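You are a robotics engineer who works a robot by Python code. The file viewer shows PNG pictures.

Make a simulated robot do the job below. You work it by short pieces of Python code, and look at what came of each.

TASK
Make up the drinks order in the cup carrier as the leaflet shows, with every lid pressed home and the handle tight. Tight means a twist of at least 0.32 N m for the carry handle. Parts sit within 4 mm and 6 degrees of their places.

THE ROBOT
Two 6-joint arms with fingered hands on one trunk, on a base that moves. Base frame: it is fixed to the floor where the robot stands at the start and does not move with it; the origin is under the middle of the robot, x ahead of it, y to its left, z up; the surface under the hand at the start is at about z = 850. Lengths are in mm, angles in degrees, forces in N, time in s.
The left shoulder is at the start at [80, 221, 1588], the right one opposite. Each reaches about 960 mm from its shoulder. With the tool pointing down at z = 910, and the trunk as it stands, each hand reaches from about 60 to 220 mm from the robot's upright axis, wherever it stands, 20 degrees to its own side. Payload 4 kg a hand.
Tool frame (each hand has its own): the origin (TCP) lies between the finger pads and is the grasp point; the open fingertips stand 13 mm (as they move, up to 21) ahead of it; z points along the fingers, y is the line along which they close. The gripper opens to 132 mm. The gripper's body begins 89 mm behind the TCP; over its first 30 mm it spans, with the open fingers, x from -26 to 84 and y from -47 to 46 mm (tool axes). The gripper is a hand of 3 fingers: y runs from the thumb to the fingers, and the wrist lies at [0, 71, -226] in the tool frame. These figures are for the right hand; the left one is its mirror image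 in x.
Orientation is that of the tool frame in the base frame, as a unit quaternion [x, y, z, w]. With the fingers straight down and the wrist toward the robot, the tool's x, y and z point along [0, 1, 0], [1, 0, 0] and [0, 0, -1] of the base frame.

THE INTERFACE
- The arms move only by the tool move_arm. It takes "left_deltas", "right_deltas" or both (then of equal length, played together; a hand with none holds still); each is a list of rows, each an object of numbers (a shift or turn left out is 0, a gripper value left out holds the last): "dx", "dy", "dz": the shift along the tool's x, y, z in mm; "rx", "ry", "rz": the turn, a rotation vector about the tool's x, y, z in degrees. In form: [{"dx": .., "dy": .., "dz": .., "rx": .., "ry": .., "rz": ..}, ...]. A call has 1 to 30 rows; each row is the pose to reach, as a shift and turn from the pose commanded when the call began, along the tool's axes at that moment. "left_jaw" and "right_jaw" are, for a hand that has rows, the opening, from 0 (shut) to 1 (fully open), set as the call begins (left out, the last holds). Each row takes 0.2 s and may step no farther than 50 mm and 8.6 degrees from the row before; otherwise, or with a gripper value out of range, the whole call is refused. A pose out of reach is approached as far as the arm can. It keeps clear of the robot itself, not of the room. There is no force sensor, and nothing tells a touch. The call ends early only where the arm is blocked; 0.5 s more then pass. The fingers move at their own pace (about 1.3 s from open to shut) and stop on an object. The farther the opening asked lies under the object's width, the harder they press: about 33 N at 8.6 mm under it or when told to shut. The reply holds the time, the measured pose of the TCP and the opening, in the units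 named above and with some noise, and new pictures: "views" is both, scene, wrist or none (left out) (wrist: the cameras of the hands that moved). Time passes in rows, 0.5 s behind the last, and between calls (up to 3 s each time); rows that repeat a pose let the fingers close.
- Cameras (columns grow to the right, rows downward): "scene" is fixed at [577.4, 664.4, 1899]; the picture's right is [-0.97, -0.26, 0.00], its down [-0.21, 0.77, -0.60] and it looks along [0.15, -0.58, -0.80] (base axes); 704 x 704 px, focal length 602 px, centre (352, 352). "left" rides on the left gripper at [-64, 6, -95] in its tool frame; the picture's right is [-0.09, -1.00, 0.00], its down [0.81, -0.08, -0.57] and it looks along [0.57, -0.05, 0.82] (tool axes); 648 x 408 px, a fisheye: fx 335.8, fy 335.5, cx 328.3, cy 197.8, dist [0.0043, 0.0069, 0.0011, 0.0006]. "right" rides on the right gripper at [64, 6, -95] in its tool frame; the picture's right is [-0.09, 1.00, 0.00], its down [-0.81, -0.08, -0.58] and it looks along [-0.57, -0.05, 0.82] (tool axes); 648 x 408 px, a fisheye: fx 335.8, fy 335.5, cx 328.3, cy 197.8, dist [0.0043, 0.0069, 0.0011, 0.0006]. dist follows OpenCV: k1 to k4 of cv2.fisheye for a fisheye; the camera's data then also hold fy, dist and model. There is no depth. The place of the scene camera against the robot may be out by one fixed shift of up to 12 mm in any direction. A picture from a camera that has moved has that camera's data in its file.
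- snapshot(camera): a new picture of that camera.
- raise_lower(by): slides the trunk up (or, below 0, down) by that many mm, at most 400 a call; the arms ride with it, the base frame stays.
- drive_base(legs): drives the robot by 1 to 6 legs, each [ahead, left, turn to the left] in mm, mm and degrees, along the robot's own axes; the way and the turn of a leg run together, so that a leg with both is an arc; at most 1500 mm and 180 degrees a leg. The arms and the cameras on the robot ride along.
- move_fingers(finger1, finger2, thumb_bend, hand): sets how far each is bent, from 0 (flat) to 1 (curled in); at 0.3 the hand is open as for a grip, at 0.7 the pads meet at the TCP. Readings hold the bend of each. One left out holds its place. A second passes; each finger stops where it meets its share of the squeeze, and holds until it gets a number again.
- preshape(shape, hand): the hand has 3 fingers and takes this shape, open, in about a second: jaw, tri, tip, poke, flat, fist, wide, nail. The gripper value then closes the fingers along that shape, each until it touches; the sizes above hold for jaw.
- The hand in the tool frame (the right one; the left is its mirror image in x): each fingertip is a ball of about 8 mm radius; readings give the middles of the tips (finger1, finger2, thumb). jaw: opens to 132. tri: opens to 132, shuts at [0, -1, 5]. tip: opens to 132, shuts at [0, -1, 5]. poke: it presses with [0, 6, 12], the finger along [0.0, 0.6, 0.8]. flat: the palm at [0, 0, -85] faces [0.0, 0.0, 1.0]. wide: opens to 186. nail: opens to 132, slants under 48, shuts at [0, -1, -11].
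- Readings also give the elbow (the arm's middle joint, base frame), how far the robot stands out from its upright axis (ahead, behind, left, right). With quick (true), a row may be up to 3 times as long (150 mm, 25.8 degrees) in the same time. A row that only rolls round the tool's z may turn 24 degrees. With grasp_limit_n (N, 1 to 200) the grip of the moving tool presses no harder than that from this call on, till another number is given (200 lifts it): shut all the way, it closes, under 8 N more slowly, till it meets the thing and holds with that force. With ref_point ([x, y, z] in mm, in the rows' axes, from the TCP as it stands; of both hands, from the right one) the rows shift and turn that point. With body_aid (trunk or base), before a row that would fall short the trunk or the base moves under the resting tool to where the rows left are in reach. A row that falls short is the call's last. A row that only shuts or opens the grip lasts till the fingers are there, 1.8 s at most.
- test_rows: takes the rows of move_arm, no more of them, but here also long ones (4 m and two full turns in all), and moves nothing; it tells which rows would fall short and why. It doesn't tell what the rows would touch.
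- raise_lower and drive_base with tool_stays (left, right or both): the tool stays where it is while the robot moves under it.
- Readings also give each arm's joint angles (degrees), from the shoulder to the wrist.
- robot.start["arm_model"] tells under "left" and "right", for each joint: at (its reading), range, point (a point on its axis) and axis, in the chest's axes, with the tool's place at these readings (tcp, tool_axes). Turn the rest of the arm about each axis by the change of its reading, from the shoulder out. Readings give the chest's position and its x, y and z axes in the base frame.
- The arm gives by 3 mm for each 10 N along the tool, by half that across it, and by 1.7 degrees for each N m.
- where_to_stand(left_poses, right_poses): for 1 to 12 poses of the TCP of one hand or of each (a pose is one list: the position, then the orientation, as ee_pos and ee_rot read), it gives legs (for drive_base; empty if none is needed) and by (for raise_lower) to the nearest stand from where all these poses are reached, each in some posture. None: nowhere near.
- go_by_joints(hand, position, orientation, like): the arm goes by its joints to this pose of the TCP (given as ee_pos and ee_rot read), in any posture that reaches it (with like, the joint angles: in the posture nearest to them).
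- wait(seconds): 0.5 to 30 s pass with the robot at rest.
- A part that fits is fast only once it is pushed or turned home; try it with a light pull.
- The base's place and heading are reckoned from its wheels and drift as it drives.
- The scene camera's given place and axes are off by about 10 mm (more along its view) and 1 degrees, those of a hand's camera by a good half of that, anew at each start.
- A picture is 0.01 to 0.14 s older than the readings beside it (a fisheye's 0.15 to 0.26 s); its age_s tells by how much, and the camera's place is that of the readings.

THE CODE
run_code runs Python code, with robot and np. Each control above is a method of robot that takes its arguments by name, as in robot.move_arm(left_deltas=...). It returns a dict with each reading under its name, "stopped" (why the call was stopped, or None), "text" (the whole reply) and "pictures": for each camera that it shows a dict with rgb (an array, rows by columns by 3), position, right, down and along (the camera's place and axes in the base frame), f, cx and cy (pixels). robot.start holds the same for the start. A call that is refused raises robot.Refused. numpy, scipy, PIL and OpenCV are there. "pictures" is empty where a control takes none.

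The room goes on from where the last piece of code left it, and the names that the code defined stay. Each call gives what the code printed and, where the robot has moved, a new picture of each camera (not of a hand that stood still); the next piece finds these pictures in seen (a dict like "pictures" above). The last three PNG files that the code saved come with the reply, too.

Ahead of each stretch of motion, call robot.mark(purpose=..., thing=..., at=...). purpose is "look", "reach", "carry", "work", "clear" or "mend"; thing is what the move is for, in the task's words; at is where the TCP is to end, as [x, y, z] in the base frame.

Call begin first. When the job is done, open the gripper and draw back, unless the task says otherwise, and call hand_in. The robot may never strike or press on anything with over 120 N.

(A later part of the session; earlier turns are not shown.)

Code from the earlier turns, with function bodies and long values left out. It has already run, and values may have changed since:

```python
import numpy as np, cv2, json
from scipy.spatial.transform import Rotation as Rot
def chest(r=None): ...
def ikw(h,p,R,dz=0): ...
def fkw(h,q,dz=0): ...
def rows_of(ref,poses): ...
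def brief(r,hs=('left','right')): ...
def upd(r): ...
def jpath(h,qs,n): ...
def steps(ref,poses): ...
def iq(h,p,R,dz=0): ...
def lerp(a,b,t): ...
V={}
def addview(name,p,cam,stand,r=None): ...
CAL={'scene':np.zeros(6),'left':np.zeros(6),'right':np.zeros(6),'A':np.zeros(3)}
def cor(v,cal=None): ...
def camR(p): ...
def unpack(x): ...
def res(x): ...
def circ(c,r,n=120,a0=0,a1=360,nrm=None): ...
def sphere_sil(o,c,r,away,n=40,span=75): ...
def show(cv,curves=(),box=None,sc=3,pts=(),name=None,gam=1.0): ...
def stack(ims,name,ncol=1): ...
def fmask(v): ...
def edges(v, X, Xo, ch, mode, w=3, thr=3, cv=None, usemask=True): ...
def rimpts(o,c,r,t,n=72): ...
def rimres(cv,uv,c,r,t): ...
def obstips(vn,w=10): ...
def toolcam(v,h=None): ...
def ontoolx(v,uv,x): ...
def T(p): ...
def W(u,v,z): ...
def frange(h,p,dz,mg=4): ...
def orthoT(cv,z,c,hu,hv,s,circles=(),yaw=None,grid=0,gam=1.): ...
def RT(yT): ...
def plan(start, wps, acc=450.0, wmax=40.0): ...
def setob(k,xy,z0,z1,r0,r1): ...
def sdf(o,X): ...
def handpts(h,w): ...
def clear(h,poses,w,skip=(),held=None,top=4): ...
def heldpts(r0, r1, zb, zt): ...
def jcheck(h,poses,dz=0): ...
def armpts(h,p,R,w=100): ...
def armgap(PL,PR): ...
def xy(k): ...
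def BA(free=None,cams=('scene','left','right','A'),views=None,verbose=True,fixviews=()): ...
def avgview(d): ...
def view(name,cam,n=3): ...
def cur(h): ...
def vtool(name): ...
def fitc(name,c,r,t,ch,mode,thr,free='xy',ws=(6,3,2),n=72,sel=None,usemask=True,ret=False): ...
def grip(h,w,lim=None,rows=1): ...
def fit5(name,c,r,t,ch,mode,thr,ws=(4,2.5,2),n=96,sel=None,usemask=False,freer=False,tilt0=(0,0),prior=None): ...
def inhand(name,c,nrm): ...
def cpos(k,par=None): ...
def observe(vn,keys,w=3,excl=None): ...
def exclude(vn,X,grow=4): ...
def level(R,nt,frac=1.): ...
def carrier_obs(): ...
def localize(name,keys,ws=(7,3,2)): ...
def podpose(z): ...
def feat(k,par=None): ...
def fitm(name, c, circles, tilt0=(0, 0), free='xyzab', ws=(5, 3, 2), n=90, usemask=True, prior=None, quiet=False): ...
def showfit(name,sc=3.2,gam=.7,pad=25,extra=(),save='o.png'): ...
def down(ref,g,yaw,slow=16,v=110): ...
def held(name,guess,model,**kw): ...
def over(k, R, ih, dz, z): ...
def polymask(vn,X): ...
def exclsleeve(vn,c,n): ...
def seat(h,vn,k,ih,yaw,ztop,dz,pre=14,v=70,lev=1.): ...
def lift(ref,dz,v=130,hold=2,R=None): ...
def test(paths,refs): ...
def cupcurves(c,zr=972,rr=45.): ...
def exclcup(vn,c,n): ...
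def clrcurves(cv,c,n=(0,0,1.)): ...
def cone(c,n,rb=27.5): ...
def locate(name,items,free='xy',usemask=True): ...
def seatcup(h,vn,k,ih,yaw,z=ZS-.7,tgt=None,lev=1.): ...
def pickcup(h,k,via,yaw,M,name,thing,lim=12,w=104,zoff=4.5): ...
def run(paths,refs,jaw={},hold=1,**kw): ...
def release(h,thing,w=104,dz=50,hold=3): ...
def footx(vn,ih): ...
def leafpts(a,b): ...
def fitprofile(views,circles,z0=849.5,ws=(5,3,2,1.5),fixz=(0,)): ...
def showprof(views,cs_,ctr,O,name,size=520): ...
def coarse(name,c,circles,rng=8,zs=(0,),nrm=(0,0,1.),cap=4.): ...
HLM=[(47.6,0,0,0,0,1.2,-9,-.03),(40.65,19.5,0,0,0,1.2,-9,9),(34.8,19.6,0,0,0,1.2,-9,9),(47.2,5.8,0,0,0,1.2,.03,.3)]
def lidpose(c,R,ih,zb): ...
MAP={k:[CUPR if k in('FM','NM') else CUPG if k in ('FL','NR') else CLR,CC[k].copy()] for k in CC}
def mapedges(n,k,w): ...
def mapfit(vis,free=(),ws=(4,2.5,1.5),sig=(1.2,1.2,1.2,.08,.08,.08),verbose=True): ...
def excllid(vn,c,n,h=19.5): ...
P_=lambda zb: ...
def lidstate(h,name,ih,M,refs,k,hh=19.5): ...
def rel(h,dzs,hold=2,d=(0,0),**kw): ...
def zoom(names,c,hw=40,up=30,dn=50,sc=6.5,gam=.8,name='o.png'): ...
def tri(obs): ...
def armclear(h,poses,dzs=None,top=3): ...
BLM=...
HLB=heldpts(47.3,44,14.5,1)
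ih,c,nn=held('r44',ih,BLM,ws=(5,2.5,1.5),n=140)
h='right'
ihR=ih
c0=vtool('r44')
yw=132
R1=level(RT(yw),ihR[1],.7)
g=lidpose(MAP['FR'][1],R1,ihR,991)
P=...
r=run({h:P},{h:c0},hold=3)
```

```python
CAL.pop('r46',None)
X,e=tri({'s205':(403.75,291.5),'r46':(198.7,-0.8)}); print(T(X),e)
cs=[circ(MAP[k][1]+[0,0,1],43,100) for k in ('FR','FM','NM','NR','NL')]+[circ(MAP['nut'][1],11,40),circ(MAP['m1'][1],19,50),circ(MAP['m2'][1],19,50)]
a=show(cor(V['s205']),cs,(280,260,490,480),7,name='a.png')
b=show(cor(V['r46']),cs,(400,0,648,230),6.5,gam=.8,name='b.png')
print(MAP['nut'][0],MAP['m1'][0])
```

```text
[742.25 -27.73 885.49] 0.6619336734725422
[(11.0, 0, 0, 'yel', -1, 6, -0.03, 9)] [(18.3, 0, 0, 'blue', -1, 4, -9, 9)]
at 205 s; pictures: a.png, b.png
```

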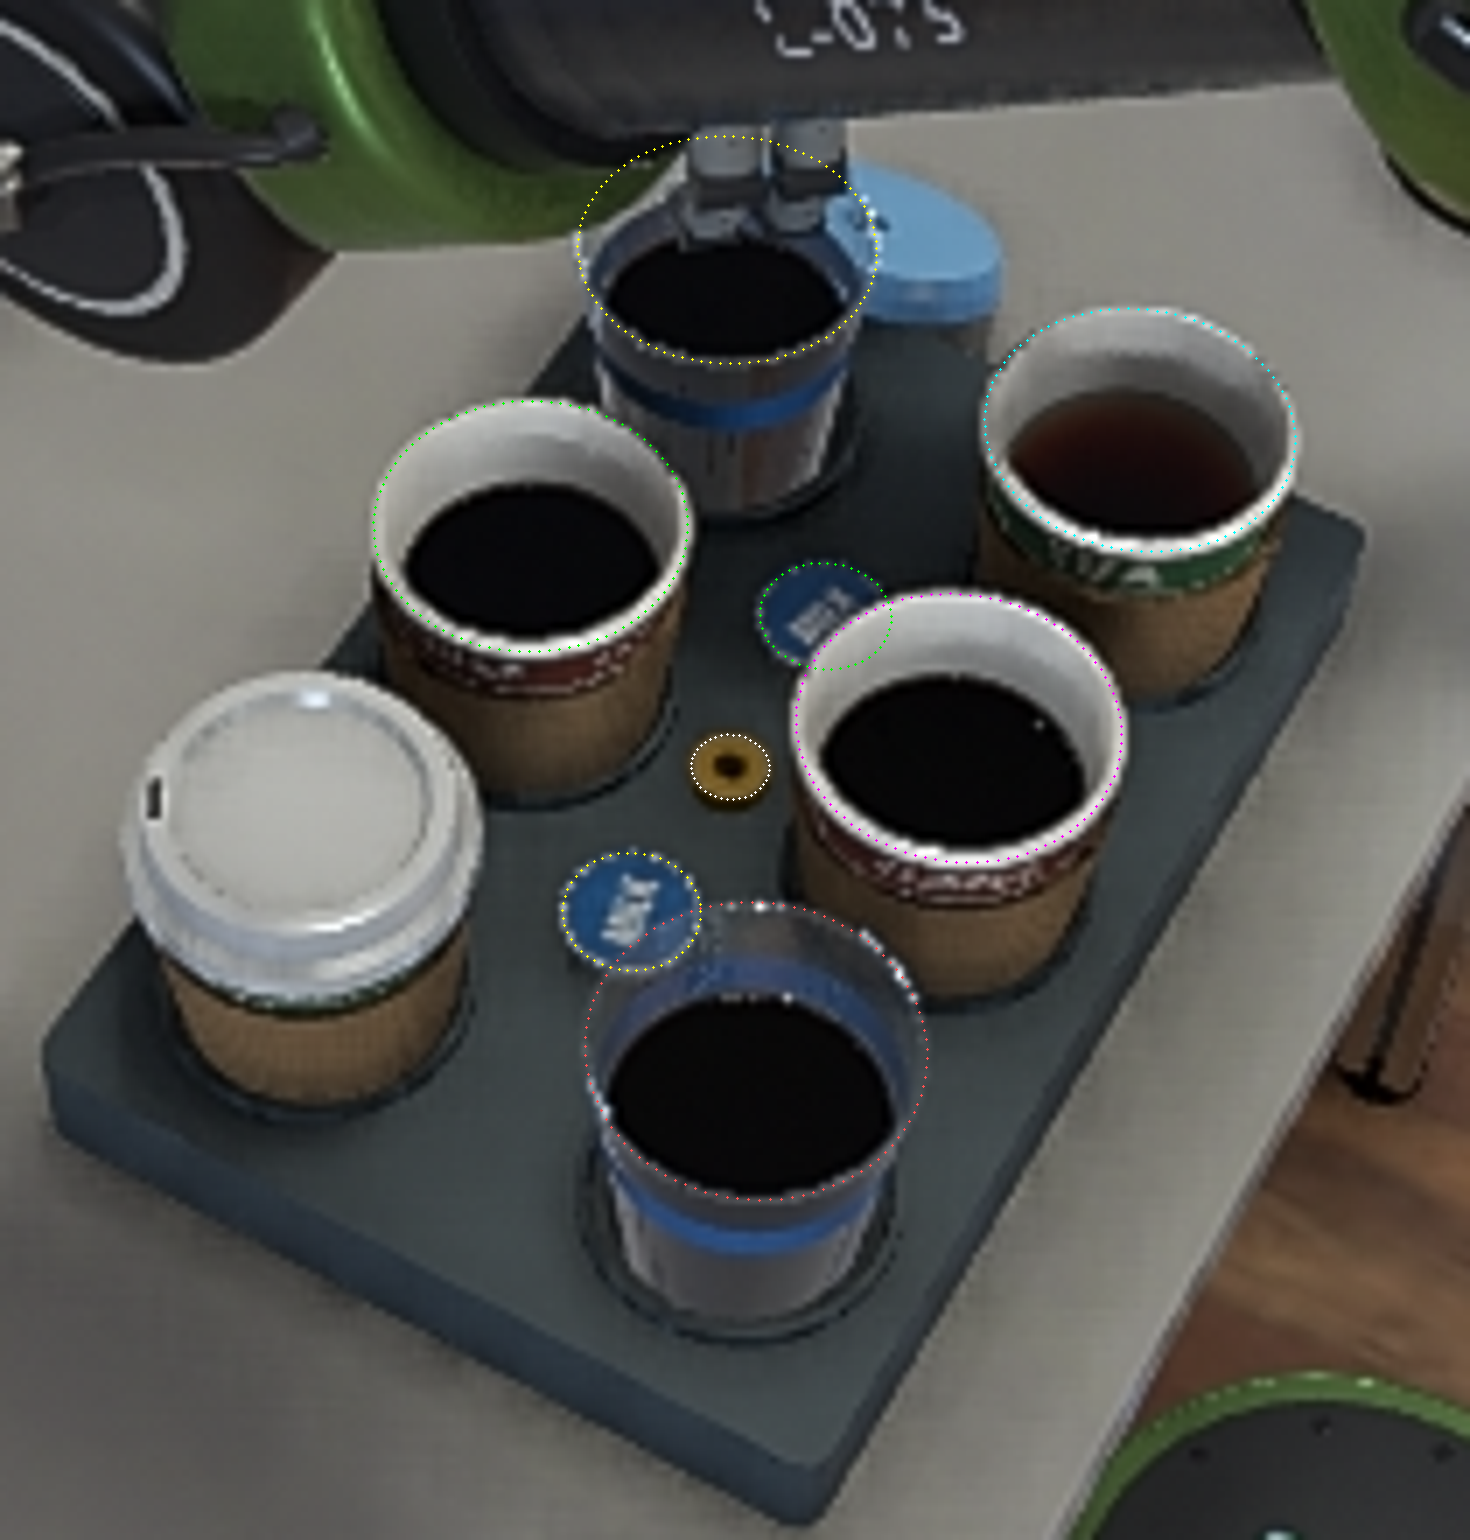

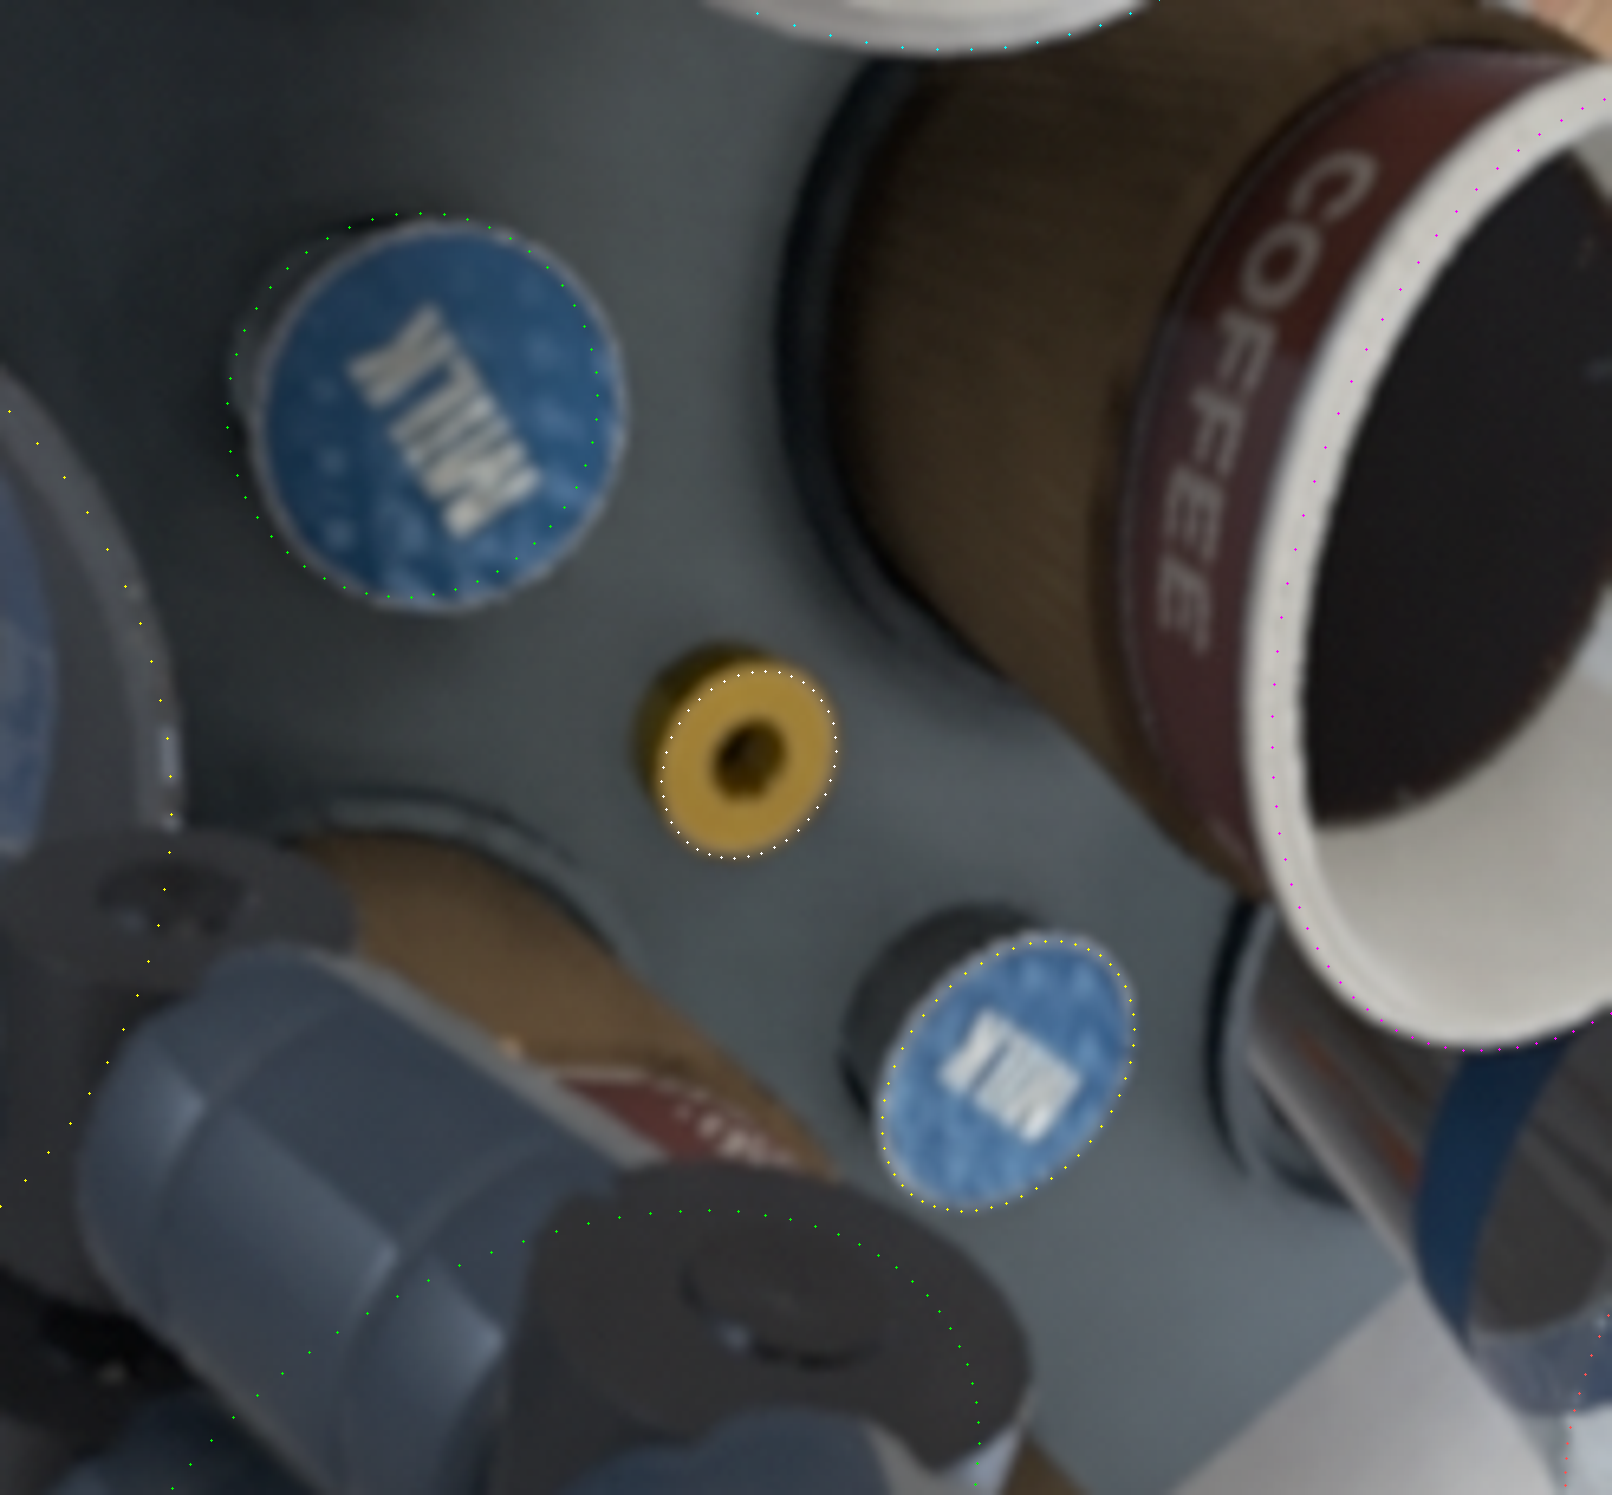

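```python
MAP['m2'][1][2]=903.6
mapfit({'r46':['nut','m1','m2','NM'],'s205':['m2']},free=('m2',))
n0=W(0,-np.sin(np.radians(29)),np.cos(np.radians(29))); c0_=X-11.6*n0
t0=np.degrees(np.arcsin(n0[:2]))
BLT=[(47.3,0,0,'blue',-1,3,-9,-0.03),(43.0,13.7,0,'blue',-1,3,0.57,9),(43.0,13.7,0,'g',-1,1.5,-9,-.1),(47.0,5.8,0,'blue',-1,3,0.03,0.45)]
cB,nB=fitm('r46',c0_,BLT,tilt0=t0,ws=(6,3,2),n=160,prior=(.3,.3,.3,.1,.1))
print(T(cB),T(nB),np.degrees(np.arccos(nB[2])))
showfit('r46',sc=8,save='a.png')
cs=[circ(cB,47.3,100,nrm=nB),circ(cB+13.7*nB,43,100,nrm=nB)]
show(cor(V['s205']),cs,(370,270,440,320),18,name='b.png')
print('low edge',circ(cB,47.3,100,nrm=nB)[:,2].min())
```

```text
m2 [676.35 127.37 903.66]
r46 [0.89 0.21 1.  ] [-0.17 -0.   -0.05] [('nut', 12, 0.12), ('m1', 33, 0.16), ('m2', 44, 0.15), ('NM', 40, 0.17)]
r46 fit T [742.38 -24.23 871.78] lean [ -0.04 -26.68] [(35, -0.01, 0.06), (25, 0.02, 0.08), (33, 0.03, 0.04), (11, -0.13, 0.13)]
[742.38 -24.23 871.78] [-0.   -0.47  0.88] 27.751127474771746
low edge 849.76345383428
at 205 s; pictures: a.png, b.png
```

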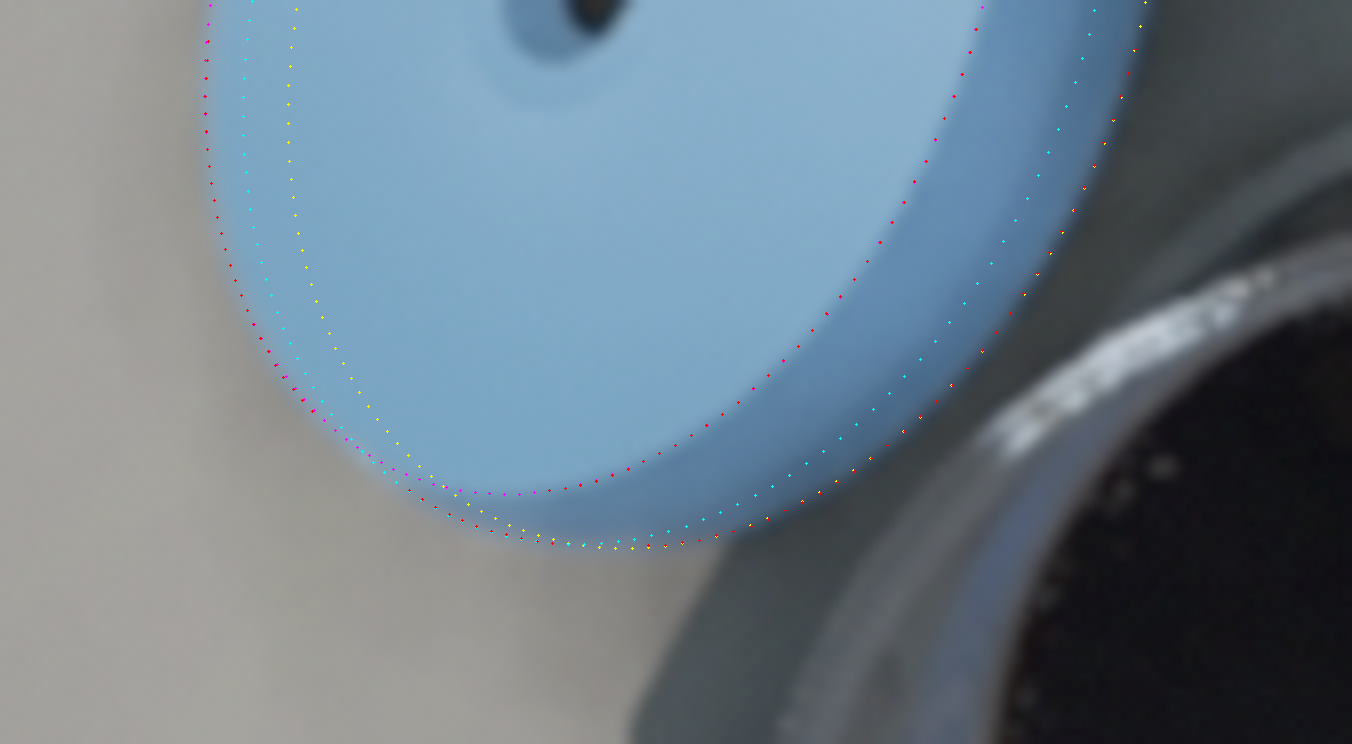

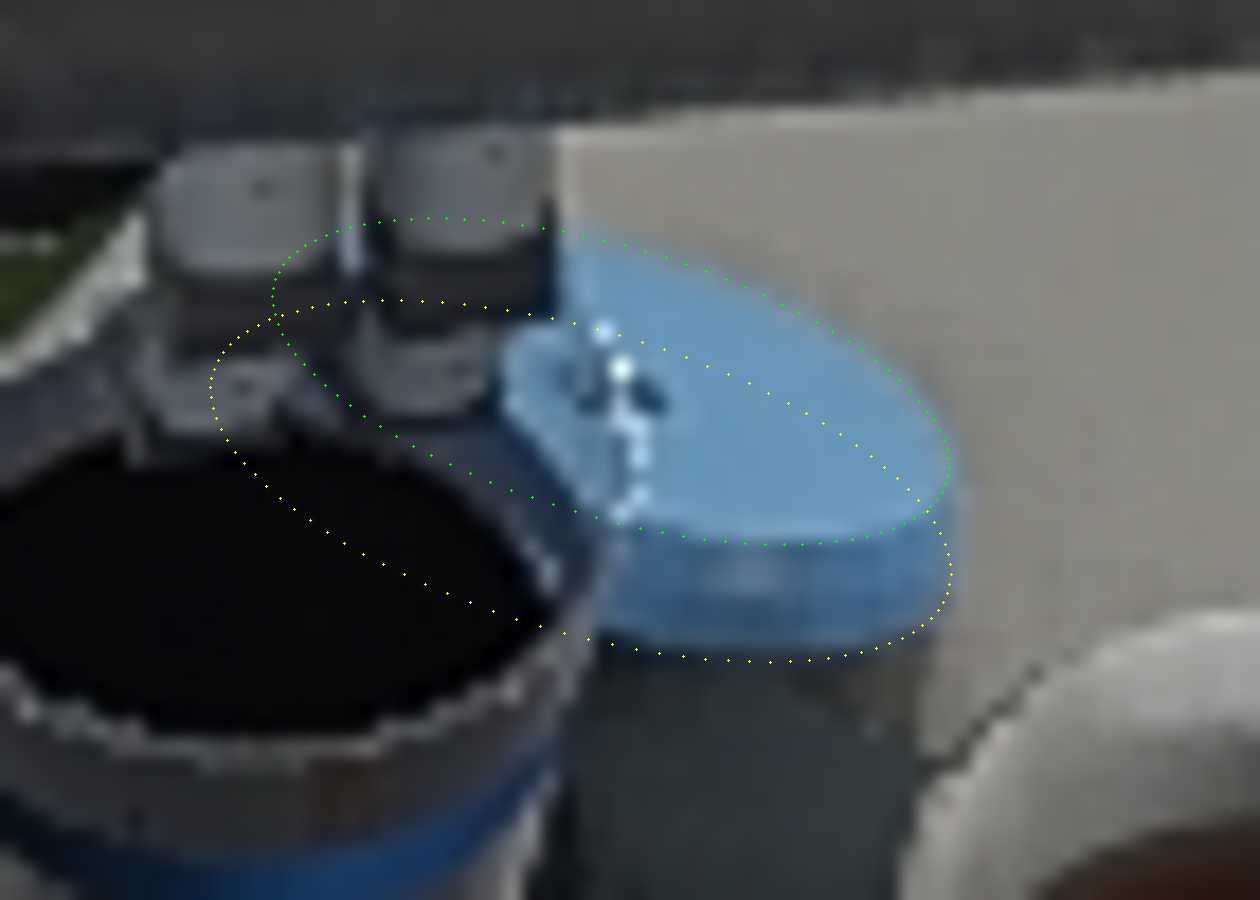

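```python
def tiltR(n,R):
    ax=np.cross([0,0,1.],n); s=np.linalg.norm(ax); return Rot.from_rotvec(ax/s*np.arcsin(s)).as_matrix()@R
h='right'; c0=vtool('r46')
for yw in (180,175,170):
    Rg=tiltR(nB,RT(yw)); g=cB+nB*8.0; pre=g+nB*55
    P=plan(c0,[(W(742,10,1008),lerp((c0[0],c0[1]),(c0[0],Rg),.45)[1],160,40),(pre+nB*35,Rg,160,20),(pre,Rg,80)])
    Q=plan((pre,Rg),[(g,Rg,60)])
    print(yw,len(P),jcheck(h,P+Q),clear(h,P,110),clear(h,Q,106,top=5),armclear(h,P+Q),test({h:P+Q},{h:c0})[:200])
```

```text
180 10 margin 0 maxstep 164 elbow z 1211 q [  16.  -12.    0.   85. -134.   46.  -30.] {'cFR': 26, 'cFM': 35, 'cNR': 36, 'carrier': 54} {'table': 12, 'carrier': 14, 'ringFR': 50, 'ringNR': 58, 'cFR': 61} {'cFR': 99, 'cNR': 130, 'carrier': 133} right hand would fall short: row 7, 8, 9, 10, 11, 12, 13, 14, 15, 16 (row 7: joint 6 at its end (1 is at the shoulder); short by 24.0 mm and 8.0 degrees; another posture of the arm reaches the last po
175 10 margin 4 maxstep 165 elbow z 1211 q [  15.  -12.    0.   86. -139.   44.  -22.] {'cFR': 26, 'cFM': 35, 'cNR': 37, 'carrier': 52} {'carrier': 9, 'table': 14, 'ringFR': 46, 'ringNR': 55, 'cFR': 56} {'cFR': 97, 'cNR': 129, 'carrier': 133} right hand would fall short: row 7, 8, 9, 10, 11, 12, 13, 14, 15, 16 (row 7: joint 6 at its end (1 is at the shoulder); short by 20.0 mm and 6.0 degrees; another posture of the arm reaches the last po
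170 9 margin -5 maxstep 169 elbow z 1211 q [  14.  -13.    0.   87. -144.   43.  -13.] {'cFR': 26, 'cFM': 36, 'cNR': 37, 'carrier': 51} {'carrier': 5, 'table': 13, 'ringFR': 41, 'cFR': 51, 'ringNR': 52} {'cFR': 96, 'cNR': 128, 'carrier': 132} right hand would fall short: row 6, 7, 8, 9, 10, 11, 12, 13, 14, 15 (row 6: joint 6 at its end (1 is at the shoulder); short by 8.0 mm and 2.0 degrees; another posture of the arm reaches the last pose
at 205 s; pictures: scene
```

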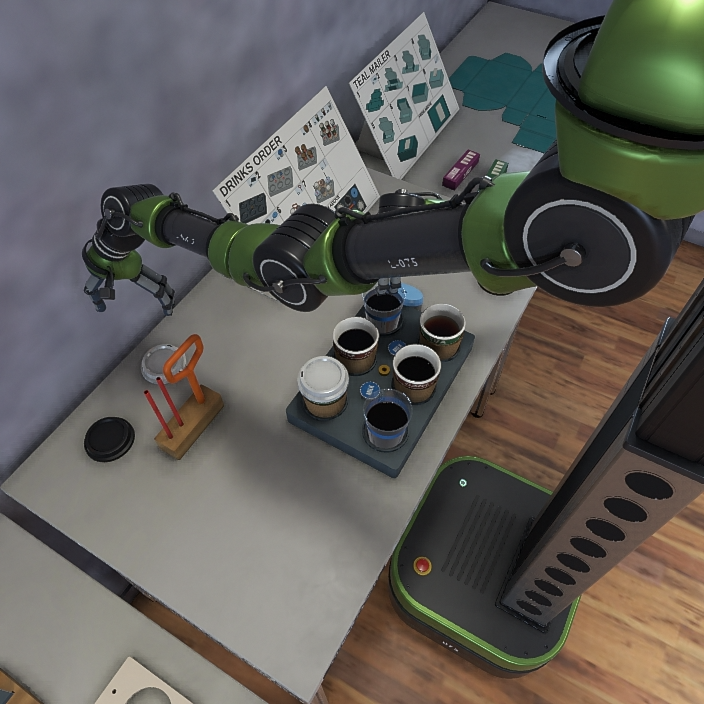

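```python
print(robot.start['arm_model']['right'].keys() if isinstance(robot.start['arm_model']['right'],dict) else '')
for dz in (0,-100):
  for yw in range(130,235,10):
    Rg=tiltR(nB,RT(yw)); g=cB+nB*8.0
    s=[(q.round(),round(m)) for q,m in ikw(h,g,Rg,dz)]
    print(dz,yw,s,clear(h,[(g,Rg)]*2,106,top=2))
```

```text
dict_keys(['at', 'range', 'point', 'axis', 'slides', 'tcp', 'tool_axes'])
0 130 [(array([  6., -11.,   0.,  89., 177.,  53.,  52.]), -13), (array([   6.,  -11.,    0.,   89.,   -3.,  -53., -128.]), 44)] {'carrier': -4, 'table': -4}
0 140 [(array([   8.,  -12.,    0.,   89., -176.,   48.,   39.]), -12), (array([   8.,  -12.,    0.,   89.,    4.,  -48., -141.]), 31)] {'carrier': -2, 'table': -1}
0 150 [(array([  10.,  -12.,    0.,   89., -167.,   44.,   23.]), -3), (array([  10.,  -12.,    0.,   89.,   13.,  -44., -157.]), 15)] {'carrier': -4, 'table': 3}
0 160 [(array([  12.,  -13.,    0.,   88., -156.,   42.,    5.]), 8), (array([  12.,  -13.,    0.,   88.,   24.,  -42., -175.]), -3)] {'carrier': -4, 'table': 8}
0 170 [(array([  14.,  -13.,    0.,   87., -144.,   43.,  -13.]), 20), (array([ 14., -13.,   0.,  87.,  36., -43., 167.]), 5)] {'carrier': 5, 'table': 13}
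0 180 [(array([  16.,  -12.,    0.,   85., -134.,   46.,  -30.]), 30), (array([ 16., -12.,   0.,  85.,  46., -46., 150.]), 22)] {'table': 12, 'carrier': 14}
0 190 [(array([  18.,  -11.,    0.,   83., -126.,   51.,  -45.]), 38), (array([ 18., -11.,   0.,  83.,  54., -51., 135.]), 37)] {'table': 7, 'carrier': 15}
0 200 [(array([  20.,  -10.,    0.,   81., -120.,   57.,  -58.]), 44), (array([ 20., -10.,   0.,  81.,  60., -57., 122.]), 50)] {'table': 2, 'carrier': 6}
0 210 [(array([  22.,   -8.,    0.,   79., -117.,   63.,  -69.]), 47), (array([ 22.,  -8.,   0.,  79.,  63., -63., 111.]), 52)] {'carrier': -3, 'table': -2}
0 220 [(array([  23.,   -6.,    0.,   76., -115.,   70.,  -79.]), 45), (array([ 23.,  -6.,   0.,  76.,  65., -70., 101.]), 45)] {'table': -5, 'carrier': -4}
0 230 [(array([  23.,   -4.,    0.,   73., -114.,   77.,  -88.]), 38), (array([ 23.,  -4.,   0.,  73.,  66., -77.,  92.]), 38)] {'table': -8, 'carrier': -1}
-100 130 [(array([  6., -14.,   0., 108., 177.,  70.,  51.]), -13), (array([   6.,  -14.,    0.,  108.,   -3.,  -70., -129.]), 39)] {'carrier': -4, 'table': -4}
-100 140 [(array([   8.,  -15.,    0.,  108., -177.,   64.,   40.]), -13), (array([   8.,  -15.,    0.,  108.,    3.,  -64., -140.]), 32)] {'carrier': -2, 'table': -1}
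-100 150 [(array([  10.,  -16.,    0.,  108., -169.,   60.,   27.]), -5), (array([  10.,  -16.,    0.,  108.,   11.,  -60., -153.]), 19)] {'carrier': -4, 'table': 3}
-100 160 [(array([  12.,  -16.,    0.,  108., -161.,   58.,   13.]), 3), (array([  12.,  -16.,    0.,  108.,   19.,  -58., -167.]), 5)] {'carrier': -4, 'table': 8}
-100 170 [(array([  14.,  -16.,    0.,  107., -152.,   57.,   -2.]), 12), (array([ 14., -16.,   0., 107.,  28., -57., 178.]), -6)] {'carrier': 5, 'table': 13}
-100 180 [(array([  16.,  -16.,    0.,  106., -143.,   58.,  -16.]), 21), (array([ 16., -16.,   0., 106.,  37., -58., 164.]), 8)] {'table': 12, 'carrier': 14}
-100 190 [(array([  18.,  -15.,    0.,  104., -135.,   62.,  -30.]), 29), (array([ 18., -15.,   0., 104.,  45., -62., 150.]), 22)] {'table': 7, 'carrier': 15}
-100 200 [(array([  20.,  -14.,    0.,  102., -128.,   66.,  -42.]), 36), (array([ 20., -14.,   0., 102.,  52., -66., 138.]), 34)] {'table': 2, 'carrier': 6}
-100 210 [(array([  22.,  -13.,    0.,  100., -123.,   72.,  -53.]), 41), (array([ 22., -13.,   0., 100.,  57., -72., 127.]), 43)] {'carrier': -3, 'table': -2}
-100 220 [(array([  23.,  -11.,    0.,   98., -119.,   78.,  -63.]), 37), (array([ 23., -11.,   0.,  98.,  61., -78., 117.]), 37)] {'table': -5, 'carrier': -4}
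-100 230 [(array([  23.,   -9.,    0.,   96., -116.,   84.,  -71.]), 31), (array([ 23.,  -9.,   0.,  96.,  64., -84., 109.]), 31)] {'table': -8, 'carrier': -1}
at 205 s; pictures: none, as the robot has not moved
```

```python
for yw in range(-30,130,15):
    Rg=tiltR(nB,RT(yw)); g=cB+nB*8.0
    s=[(q.round(),round(m)) for q,m in ikw('right',g,Rg,0) if q[5]<0]
    print('R',yw,s,clear('right',[(g,Rg)]*2,106,top=2))
for yw in range(160,215,10):
    Rg=tiltR(nB,RT(yw)); g=cB+nB*8.0
    s=[(q.round(),round(m)) for q,m in ikw('left',g,Rg,0)]
    print('L',yw,s,clear('left',[(g,Rg)]*2,106,top=3))
```

```text
R -30 [(array([  16.,   11.,    0.,   56.,   32., -117.,    7.]), -2)] {'carrier': -3, 'table': -2}
R -15 [(array([  13.,   11.,    0.,   58.,   23., -117.,   -6.]), -2)] {'table': 5, 'carrier': 10}
R 0 [(array([  11.,   10.,    0.,   61.,   15., -116.,  -20.]), -1)] {'table': 12, 'carrier': 14}
R 15 [(array([   9.,    9.,    0.,   65.,    7., -113.,  -33.]), 2)] {'carrier': 0, 'table': 10}
R 30 [(array([   7.,    6.,    0.,   69.,    1., -109.,  -45.]), 6)] {'carrier': -3, 'table': 3}
R 45 [(array([   5.,    4.,    0.,   73.,   -5., -104.,  -56.]), 11)] {'carrier': -6, 'table': -3}
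R 60 [(array([  4.,   1.,   0.,  77.,  -9., -97., -68.]), 18)] {'table': -7, 'ringFR': -1}
R 75 [(array([  3.,  -2.,   0.,  81., -12., -88., -79.]), 27)] {'table': -10, 'cFR': -5}
R 90 [(array([  3.,  -5.,   0.,  84., -12., -79., -90.]), 36)] {'table': -11, 'cFR': -3}
R 105 [(array([   3.,   -7.,    0.,   87.,  -11.,  -69., -102.]), 46)] {'table': -10, 'cFR': -5}
R 120 [(array([   5.,  -10.,    0.,   88.,   -8.,  -59., -116.]), 56)] {'table': -7, 'ringFR': -1}
L 160 [] {'carrier': -4, 'table': 8, 'ringFR': 31}
L 170 [] {'carrier': 5, 'table': 13, 'cFR': 35}
L 180 [] {'table': 12, 'carrier': 14, 'cFR': 35}
L 190 [] {'table': 7, 'carrier': 15, 'cFR': 37}
L 200 [] {'table': 2, 'carrier': 6, 'cFR': 41}
L 210 [] {'carrier': -3, 'table': -2, 'ringFR': 32}
at 205 s; pictures: none, as the robot has not moved
```

```python
for dz in (-175,-230,-300):
  for yw in (160,165,170,175,180):
    Rg=tiltR(nB,RT(yw)); g=cB+nB*8.0
    s=[(q.round(),round(m)) for q,m in ikw('right',g,Rg,dz) if q[5]<0]
    s2=[(q.round(),round(m)) for q,m in ikw('right',g+nB*50,Rg,dz) if q[5]<0]
    print(dz,yw,s,s2,clear('right',[(g,Rg)]*2,102,top=2))
for dz in (-60,-100,-175):
  for yw in (180,190):
    Rg=tiltR(nB,RT(yw)); g=cB+nB*8.0
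    print('L',dz,yw,[(q.round(),round(m)) for q,m in ikw('left',g,Rg,dz)],[(q.round(),round(m)) for q,m in ikw('left',g+nB*60,Rg,dz)])
print(robot.start['arm_model']['right']['range'])
```

```text
-175 160 [(array([  12.,  -16.,    0.,  120.,   17.,  -70., -163.]), 9)] [(array([  16.,  -13.,    0.,  126.,   19.,  -78., -165.]), 7)] {'carrier': -3, 'table': 8}
-175 165 [(array([  13.,  -16.,    0.,  120.,   21.,  -69., -169.]), 3)] [(array([  18.,  -14.,    0.,  125.,   23.,  -78., -170.]), 2)] {'carrier': 1, 'table': 10}
-175 170 [(array([  14.,  -16.,    0.,  119.,   25.,  -68., -176.]), -4)] [(array([  19.,  -14.,    0.,  125.,   27.,  -77., -176.]), -4)] {'carrier': 5, 'table': 13}
-175 175 [(array([ 15., -16.,   0., 119.,  30., -68., 178.]), -6)] [(array([ 20., -14.,   0., 124.,  31., -77., 178.]), -6)] {'carrier': 9, 'table': 14}
-175 180 [(array([ 16., -16.,   0., 118.,  34., -69., 172.]), 0)] [(array([ 21., -13.,   0., 124.,  35., -78., 173.]), -1)] {'table': 12, 'carrier': 14}
-230 160 [(array([  12.,  -14.,    0.,  128.,   16.,  -79., -160.]), 12)] [(array([  16.,  -10.,    0.,  133.,   19.,  -88., -161.]), 11)] {'carrier': -3, 'table': 8}
-230 165 [(array([  13.,  -14.,    0.,  128.,   20.,  -78., -166.]), 6)] [(array([  18.,  -10.,    0.,  132.,   22.,  -87., -166.]), 6)] {'carrier': 1, 'table': 10}
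-230 170 [(array([  14.,  -14.,    0.,  127.,   24.,  -77., -171.]), 1)] [(array([  19.,  -10.,    0.,  132.,   26.,  -86., -171.]), 1)] {'carrier': 5, 'table': 13}
-230 175 [(array([  15.,  -14.,    0.,  127.,   28.,  -77., -177.]), -5)] [(array([  20.,  -10.,    0.,  131.,   30.,  -86., -177.]), -5)] {'carrier': 9, 'table': 14}
-230 180 [(array([ 16., -14.,   0., 126.,  32., -77., 177.]), -5)] [(array([ 21., -10.,   0., 131.,  34., -86., 178.]), -6)] {'table': 12, 'carrier': 14}
-300 160 [(array([  12.,   -9.,    0.,  136.,   16.,  -92., -156.]), 11)] [(array([  16.,   -3.,    0.,  140.,   19., -101., -157.]), 7)] {'carrier': -3, 'table': 8}
-300 165 [(array([  13.,   -9.,    0.,  136.,   20.,  -90., -161.]), 11)] [(array([  18.,   -3.,    0.,  139.,   23., -100., -161.]), 8)] {'carrier': 1, 'table': 10}
-300 170 [(array([  14.,   -9.,    0.,  136.,   23.,  -89., -166.]), 6)] [(array([  19.,   -4.,    0.,  139.,   27.,  -99., -165.]), 7)] {'carrier': 5, 'table': 13}
-300 175 [(array([  15.,   -9.,    0.,  135.,   27.,  -88., -171.]), 1)] [(array([  20.,   -4.,    0.,  139.,   30.,  -98., -170.]), 2)] {'carrier': 9, 'table': 14}
-300 180 [(array([  16.,  -10.,    0.,  135.,   31.,  -88., -176.]), -4)] [(array([  21.,   -4.,    0.,  138.,   34.,  -97., -174.]), -2)] {'table': 12, 'carrier': 14}
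L -60 180 [] []
L -60 190 [] []
L -100 180 [(array([-63.,  41.,   0.,  30., 131.,  78.,  66.]), 28), (array([ -63.,   41.,    0.,   30.,  -49.,  -78., -114.]), 28)] [(array([-64.,  42.,   0.,  37., 132.,  84.,  61.]), 31), (array([ -64.,   42.,    0.,   37.,  -48.,  -84., -119.]), 31)]
L -100 190 [] [(array([-64.,  48.,   0.,  25., 130.,  87.,  73.]), 23), (array([ -64.,   48.,    0.,   25.,  -50.,  -87., -107.]), 23)]
L -175 180 [(array([-63.,  34.,   0.,  55., 133.,  90.,  53.]), 25), (array([ -63.,   34.,    0.,   55.,  -47.,  -90., -127.]), 25)] [(array([-64.,  39.,   0.,  56., 133.,  95.,  49.]), 20), (array([ -64.,   39.,    0.,   56.,  -47.,  -95., -131.]), 20)]
L -175 190 [(array([-63.,  37.,   0.,  49., 129.,  94.,  63.]), 21), (array([ -63.,   37.,    0.,   49.,  -51.,  -94., -117.]), 21)] [(array([-64.,  41.,   0.,  50., 129.,  98.,  59.]), 17), (array([ -64.,   41.,    0.,   50.,  -51.,  -98., -121.]), 17)]
[[-107.0, 107.0], [-66.0, 124.0], [0.0, 0.0], [2.0, 147.0], [-164.0, 164.0], [-115.0, 115.0], [-172.0, 172.0]]
at 205 s; pictures: none, as the robot has not moved
```

```python
c=coarse('l205',W(1098,375,849.5),HLM,rng=8); cW2,_=fitm('l205',c,HLM,free='xy',ws=(4,2,1.5),n=120); showfit('l205',sc=7)
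setob('W2',cW2,849,869,48,42)
for dz in (-175,-200,-215,-230):
    for yw in (-150,-135,-120):
        g=cW2+[0,0,21.3]; R=RT(yw); s=[(q.round(),round(m)) for q,m in ikw('left',g,R,dz) if q[5]<0]
        if s: print(dz,yw,s,armclear('left',[(g,R),(g+[0,0,50],R)],[dz,dz]),clear('left',[(g+[0,0,50],R),(g,R)],110,skip=('W2',),top=3))
        else: print(dz,yw,'none')
def nrmT(t): return W(0,-np.sin(np.radians(t)),np.cos(np.radians(t)))
for dz in (-200,-215):
  for t in (27.75,25):
    for yw in (165,168,170):
        Rg=tiltR(nrmT(t),RT(yw)); g=cB+nB*8.0
        print(dz,t,yw,[(q.round(),round(m,1)) for q,m in ikw('right',g,Rg,dz) if q[5]<0],clear('right',[(g+nB*30,Rg),(g,Rg)],100,top=2))
```

```text
l205 fit T [1095.77  373.52  849.5 ] lean [0. 0.] [(20, 0.34, 0.35), (99, -0.03, 0.47), (116, -0.13, 0.19), (47, -0.14, 0.25)]
-175 -150 [(array([  -5.,   48.,    0.,   33.,  -28.,  -49., -133.]), 31)] {'handle': 30, 'wall': 84, 'T1': 114} {'table': 9, 'handle': 35, 'wall': 40}
-175 -135 [(array([  -6.,   56.,    0.,   16.,  -39.,  -51., -110.]), 14)] {'handle': 48, 'wall': 80, 'W2': 124} {'table': 9, 'wall': 50, 'handle': 51}
-175 -120 none
-200 -150 [(array([  -5.,   46.,    0.,   41.,  -26.,  -55., -137.]), 35)] {'handle': 23, 'wall': 84, 'T1': 110} {'table': 9, 'handle': 35, 'wall': 40}
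-200 -135 [(array([  -6.,   50.,    0.,   32.,  -35.,  -60., -118.]), 30)] {'handle': 36, 'wall': 80, 'W2': 124} {'table': 9, 'wall': 50, 'handle': 51}
-200 -120 none
-215 -150 [(array([  -5.,   45.,    0.,   44.,  -25.,  -58., -138.]), 34)] {'handle': 19, 'wall': 84, 'cFL': 101} {'table': 9, 'handle': 35, 'wall': 40}
-215 -135 [(array([  -6.,   49.,    0.,   37.,  -34.,  -63., -120.]), 35)] {'handle': 32, 'wall': 80, 'cFL': 115} {'table': 9, 'wall': 50, 'handle': 51}
-215 -120 [(array([  -7.,   57.,    0.,   22.,  -40.,  -66., -101.]), 20)] {'handle': 49, 'wall': 76, 'W2': 124} {'table': 9, 'handle': 55, 'wall': 63}
-230 -150 [(array([  -5.,   45.,    0.,   48.,  -25.,  -60., -140.]), 32)] {'handle': 16, 'wall': 84, 'cFL': 87} {'table': 9, 'handle': 35, 'wall': 40}
-230 -135 [(array([  -6.,   48.,    0.,   41.,  -33.,  -65., -122.]), 39)] {'handle': 28, 'wall': 80, 'cFL': 100} {'table': 9, 'wall': 50, 'handle': 51}
-230 -120 [(array([  -7.,   54.,    0.,   29.,  -39.,  -70., -105.]), 27)] {'handle': 42, 'wall': 76, 'cFL': 122} {'table': 9, 'handle': 55, 'wall': 63}
-200 27.75 165 [(array([  13.,  -15.,    0.,  123.,   21.,  -73., -167.]), np.float64(4.5))] {'carrier': 1, 'table': 10}
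-200 27.75 168 [(array([  14.,  -15.,    0.,  123.,   23.,  -72., -171.]), np.float64(0.9))] {'carrier': 3, 'table': 12}
-200 27.75 170 [(array([  14.,  -15.,    0.,  123.,   25.,  -72., -174.]), np.float64(-1.6))] {'carrier': 5, 'table': 13}
-200 25 165 [(array([  11.,  -15.,    0.,  124.,   17.,  -72., -166.]), np.float64(5.7))] {'carrier': 0, 'table': 11}
-200 25 168 [(array([  12.,  -15.,    0.,  124.,   20.,  -72., -170.]), np.float64(2.0))] {'carrier': 3, 'table': 12}
-200 25 170 [(array([  12.,  -16.,    0.,  124.,   21.,  -72., -172.]), np.float64(-0.5))] {'carrier': 5, 'table': 13}
-215 27.75 165 [(array([  13.,  -15.,    0.,  126.,   20.,  -75., -166.]), np.float64(5.5))] {'carrier': 1, 'table': 10}
-215 27.75 168 [(array([  14.,  -15.,    0.,  125.,   23.,  -75., -170.]), np.float64(2.0))] {'carrier': 3, 'table': 12}
-215 27.75 170 [(array([  14.,  -15.,    0.,  125.,   24.,  -75., -172.]), np.float64(-0.4))] {'carrier': 5, 'table': 13}
-215 25 165 [(array([  11.,  -15.,    0.,  126.,   17.,  -75., -166.]), np.float64(6.5))] {'carrier': 0, 'table': 11}
-215 25 168 [(array([  12.,  -15.,    0.,  126.,   19.,  -75., -169.]), np.float64(2.9))] {'carrier': 3, 'table': 12}
-215 25 170 [(array([  12.,  -15.,    0.,  126.,   21.,  -74., -171.]), np.float64(0.6))] {'carrier': 5, 'table': 13}
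at 205 s; pictures: o.png
```

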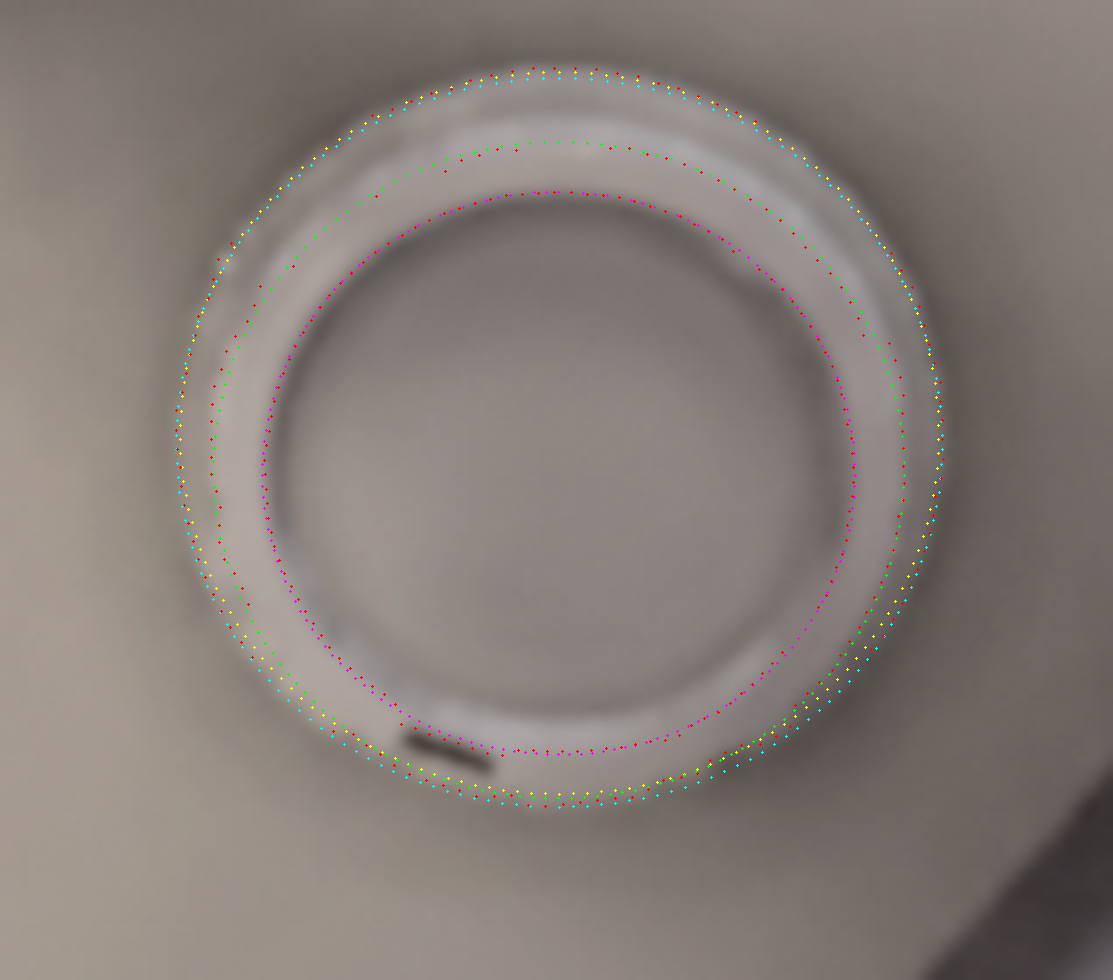

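```python
h='right'; c0=cur(h); DZ=-240
Ra=tiltR(nB,RT(150)); pa=cB+nB*(8+88)
P=plan(c0,[(W(742,-12,1006),lerp((c0[0],c0[1]),(c0[0],Ra),.6)[1],150,30),(pa,Ra,120)])
print(T(pa),len(P),jcheck(h,P),clear(h,P,108),test({h:P},{h:c0})[:200])
cl=cur('left')
for dz in (-80,-160,DZ):
    print(dz,[(q.round(),round(m)) for q,m in ikw(h,pa,Ra,dz) if q[5]<0],armclear(h,[(pa,Ra)],[dz]),[(q.round(),round(m)) for q,m in ikw('left',*cl,dz) if q[5]<0],armclear('left',[cl],[dz]))
for yw in (167,169):
    Rg=tiltR(nB,RT(yw)); g=cB+nB*8
    print(yw,[(q.round(),round(m,1)) for d in (0,20,45) for q,m in ikw(h,g+nB*d,Rg,DZ) if q[5]<0],armclear(h,[(g,Rg)],[DZ]),fkw(h,iq(h,g,Rg,DZ),DZ)[2][3])
R=RT(-128); gl=cW2+[0,0,21.3]
print([(q.round(),round(m)) for q,m in ikw('left',gl,R,DZ) if q[5]<0],armclear('left',[(gl,R),(gl+[0,0,50],R)],[DZ]*2,top=5),clear('left',plan(cl,[(gl+[0,0,50],R,120),(gl,R,80)]),108,skip=('W2',)))
```

```text
[742.32 -68.93 956.74] 8 margin 9 maxstep 12 elbow z 1211 q [  18.  -14.    0.  103.   16.  -59. -163.] {'cFR': 25, 'cFM': 35, 'cNR': 41, 'slFM': 55} ok
-80 [(array([  18.,  -14.,    0.,  117.,   14.,  -72., -159.]), 13)] {'cFR': 169, 'cNR': 193, 'slNR': 207} [(array([  -4.,   45.,    0.,   51.,  -23.,  -64., -142.]), 30)] {'wall': 81, 'handle': 152, 'T1': 191}
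-160 [(array([  18.,  -11.,    0.,  128.,   13.,  -85., -156.]), 16)] {'cNR': 160, 'cFR': 169, 'slNR': 176} [(array([  -4.,   47.,    0.,   61.,  -22.,  -75., -147.]), 25)] {'wall': 81, 'handle': 152, 'cFL': 167}
-240 [(array([  18.,   -4.,    0.,  137.,   14., -100., -152.]), 10)] {'cNR': 123, 'carrier': 123, 'slNR': 133} [(array([  -4.,   52.,    0.,   66.,  -21.,  -84., -150.]), 22)] {'wall': 81, 'cFL': 110, 'handle': 127}
167 [(array([  13.,  -14.,    0.,  129.,   22.,  -79., -167.]), np.float64(4.9)), (array([  15.,  -12.,    0.,  131.,   22.,  -83., -167.]), np.float64(4.6)), (array([  18.,  -10.,    0.,  133.,   24.,  -88., -168.]), np.float64(4.4))] {'cFR': 96, 'cNR': 110, 'slNR': 122} [ 331.64 -137.17  974.37]
169 [(array([  14.,  -14.,    0.,  129.,   23.,  -79., -169.]), np.float64(2.6)), (array([  16.,  -12.,    0.,  131.,   24.,  -83., -170.]), np.float64(2.4)), (array([  18.,  -10.,    0.,  133.,   25.,  -87., -170.]), np.float64(2.4))] {'cFR': 96, 'cNR': 111, 'slNR': 122} [ 331.45 -136.61  974.43]
[(array([  -6.,   50.,    0.,   39.,  -35.,  -69., -115.]), 37)] {'handle': 31, 'wall': 79, 'cFL': 99, 'T1': 123, 'W2': 124} {'table': 9, 'wall': 39, 'handle': 59, 'block': 82}
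at 205 s; pictures: scene
```

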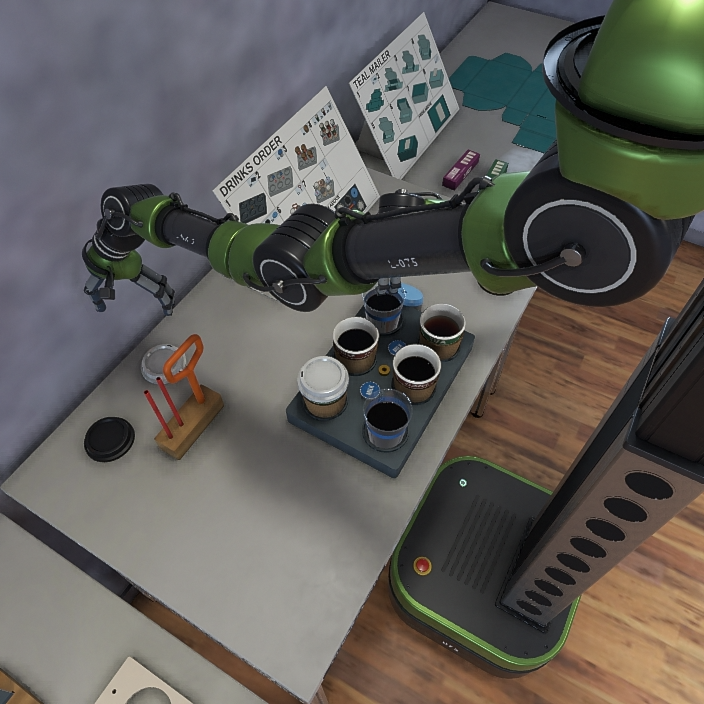

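```python
Rg=tiltR(nB,RT(168)); g=cB+nB*8
robot.mark(purpose='mend',thing='blue lid',at=list(map(float,g)))
r=run({'right':P},{'right':c0},jaw={'right':104},hold=0)
r=upd(robot.raise_lower(by=DZ,tool_stays='both')); brief(r)
view('r47','right'); view('l47','left')
cB2_,nB2_=fitm('r47',cB,BLM,tilt0=np.degrees(np.arcsin(nB[:2])),ws=(6,3,1.5),n=140); showfit('r47',sc=5)
```

```text
t=207.2 right: T[743.47 -70.57 958.59] err [ 1.15 -1.64  1.84] yawT 153.1 tilt [-0.1  26.42] grip 105.4 chestz 1588.9
t=211.2 stopped=None chest=[358.2, 72.1, 1347.1]
 left: [1156.8   78.7 1045.7] yawT=-149.6 tilt=[-0.3 -0.2] grip=107.6 q=[-4.5, 50.9, 0.0, 68.4, -21.1, -85.0, -150.4]
 right: [ 699.3 -260.9  958.3] yawT=153.0 tilt=[ 6.67 25.45] grip=105.4 q=[17.8, -4.4, 0.0, 137.2, 13.6, -100.8, -152.6]
r47 fit T [741.92 -23.64 873.09] lean [ -0.08 -28.19] [(13, -0.12, 0.12), 0, (140, 0.16, 0.17), (69, -0.03, 0.11)]
at 211 s; pictures: scene, right, o.png
```

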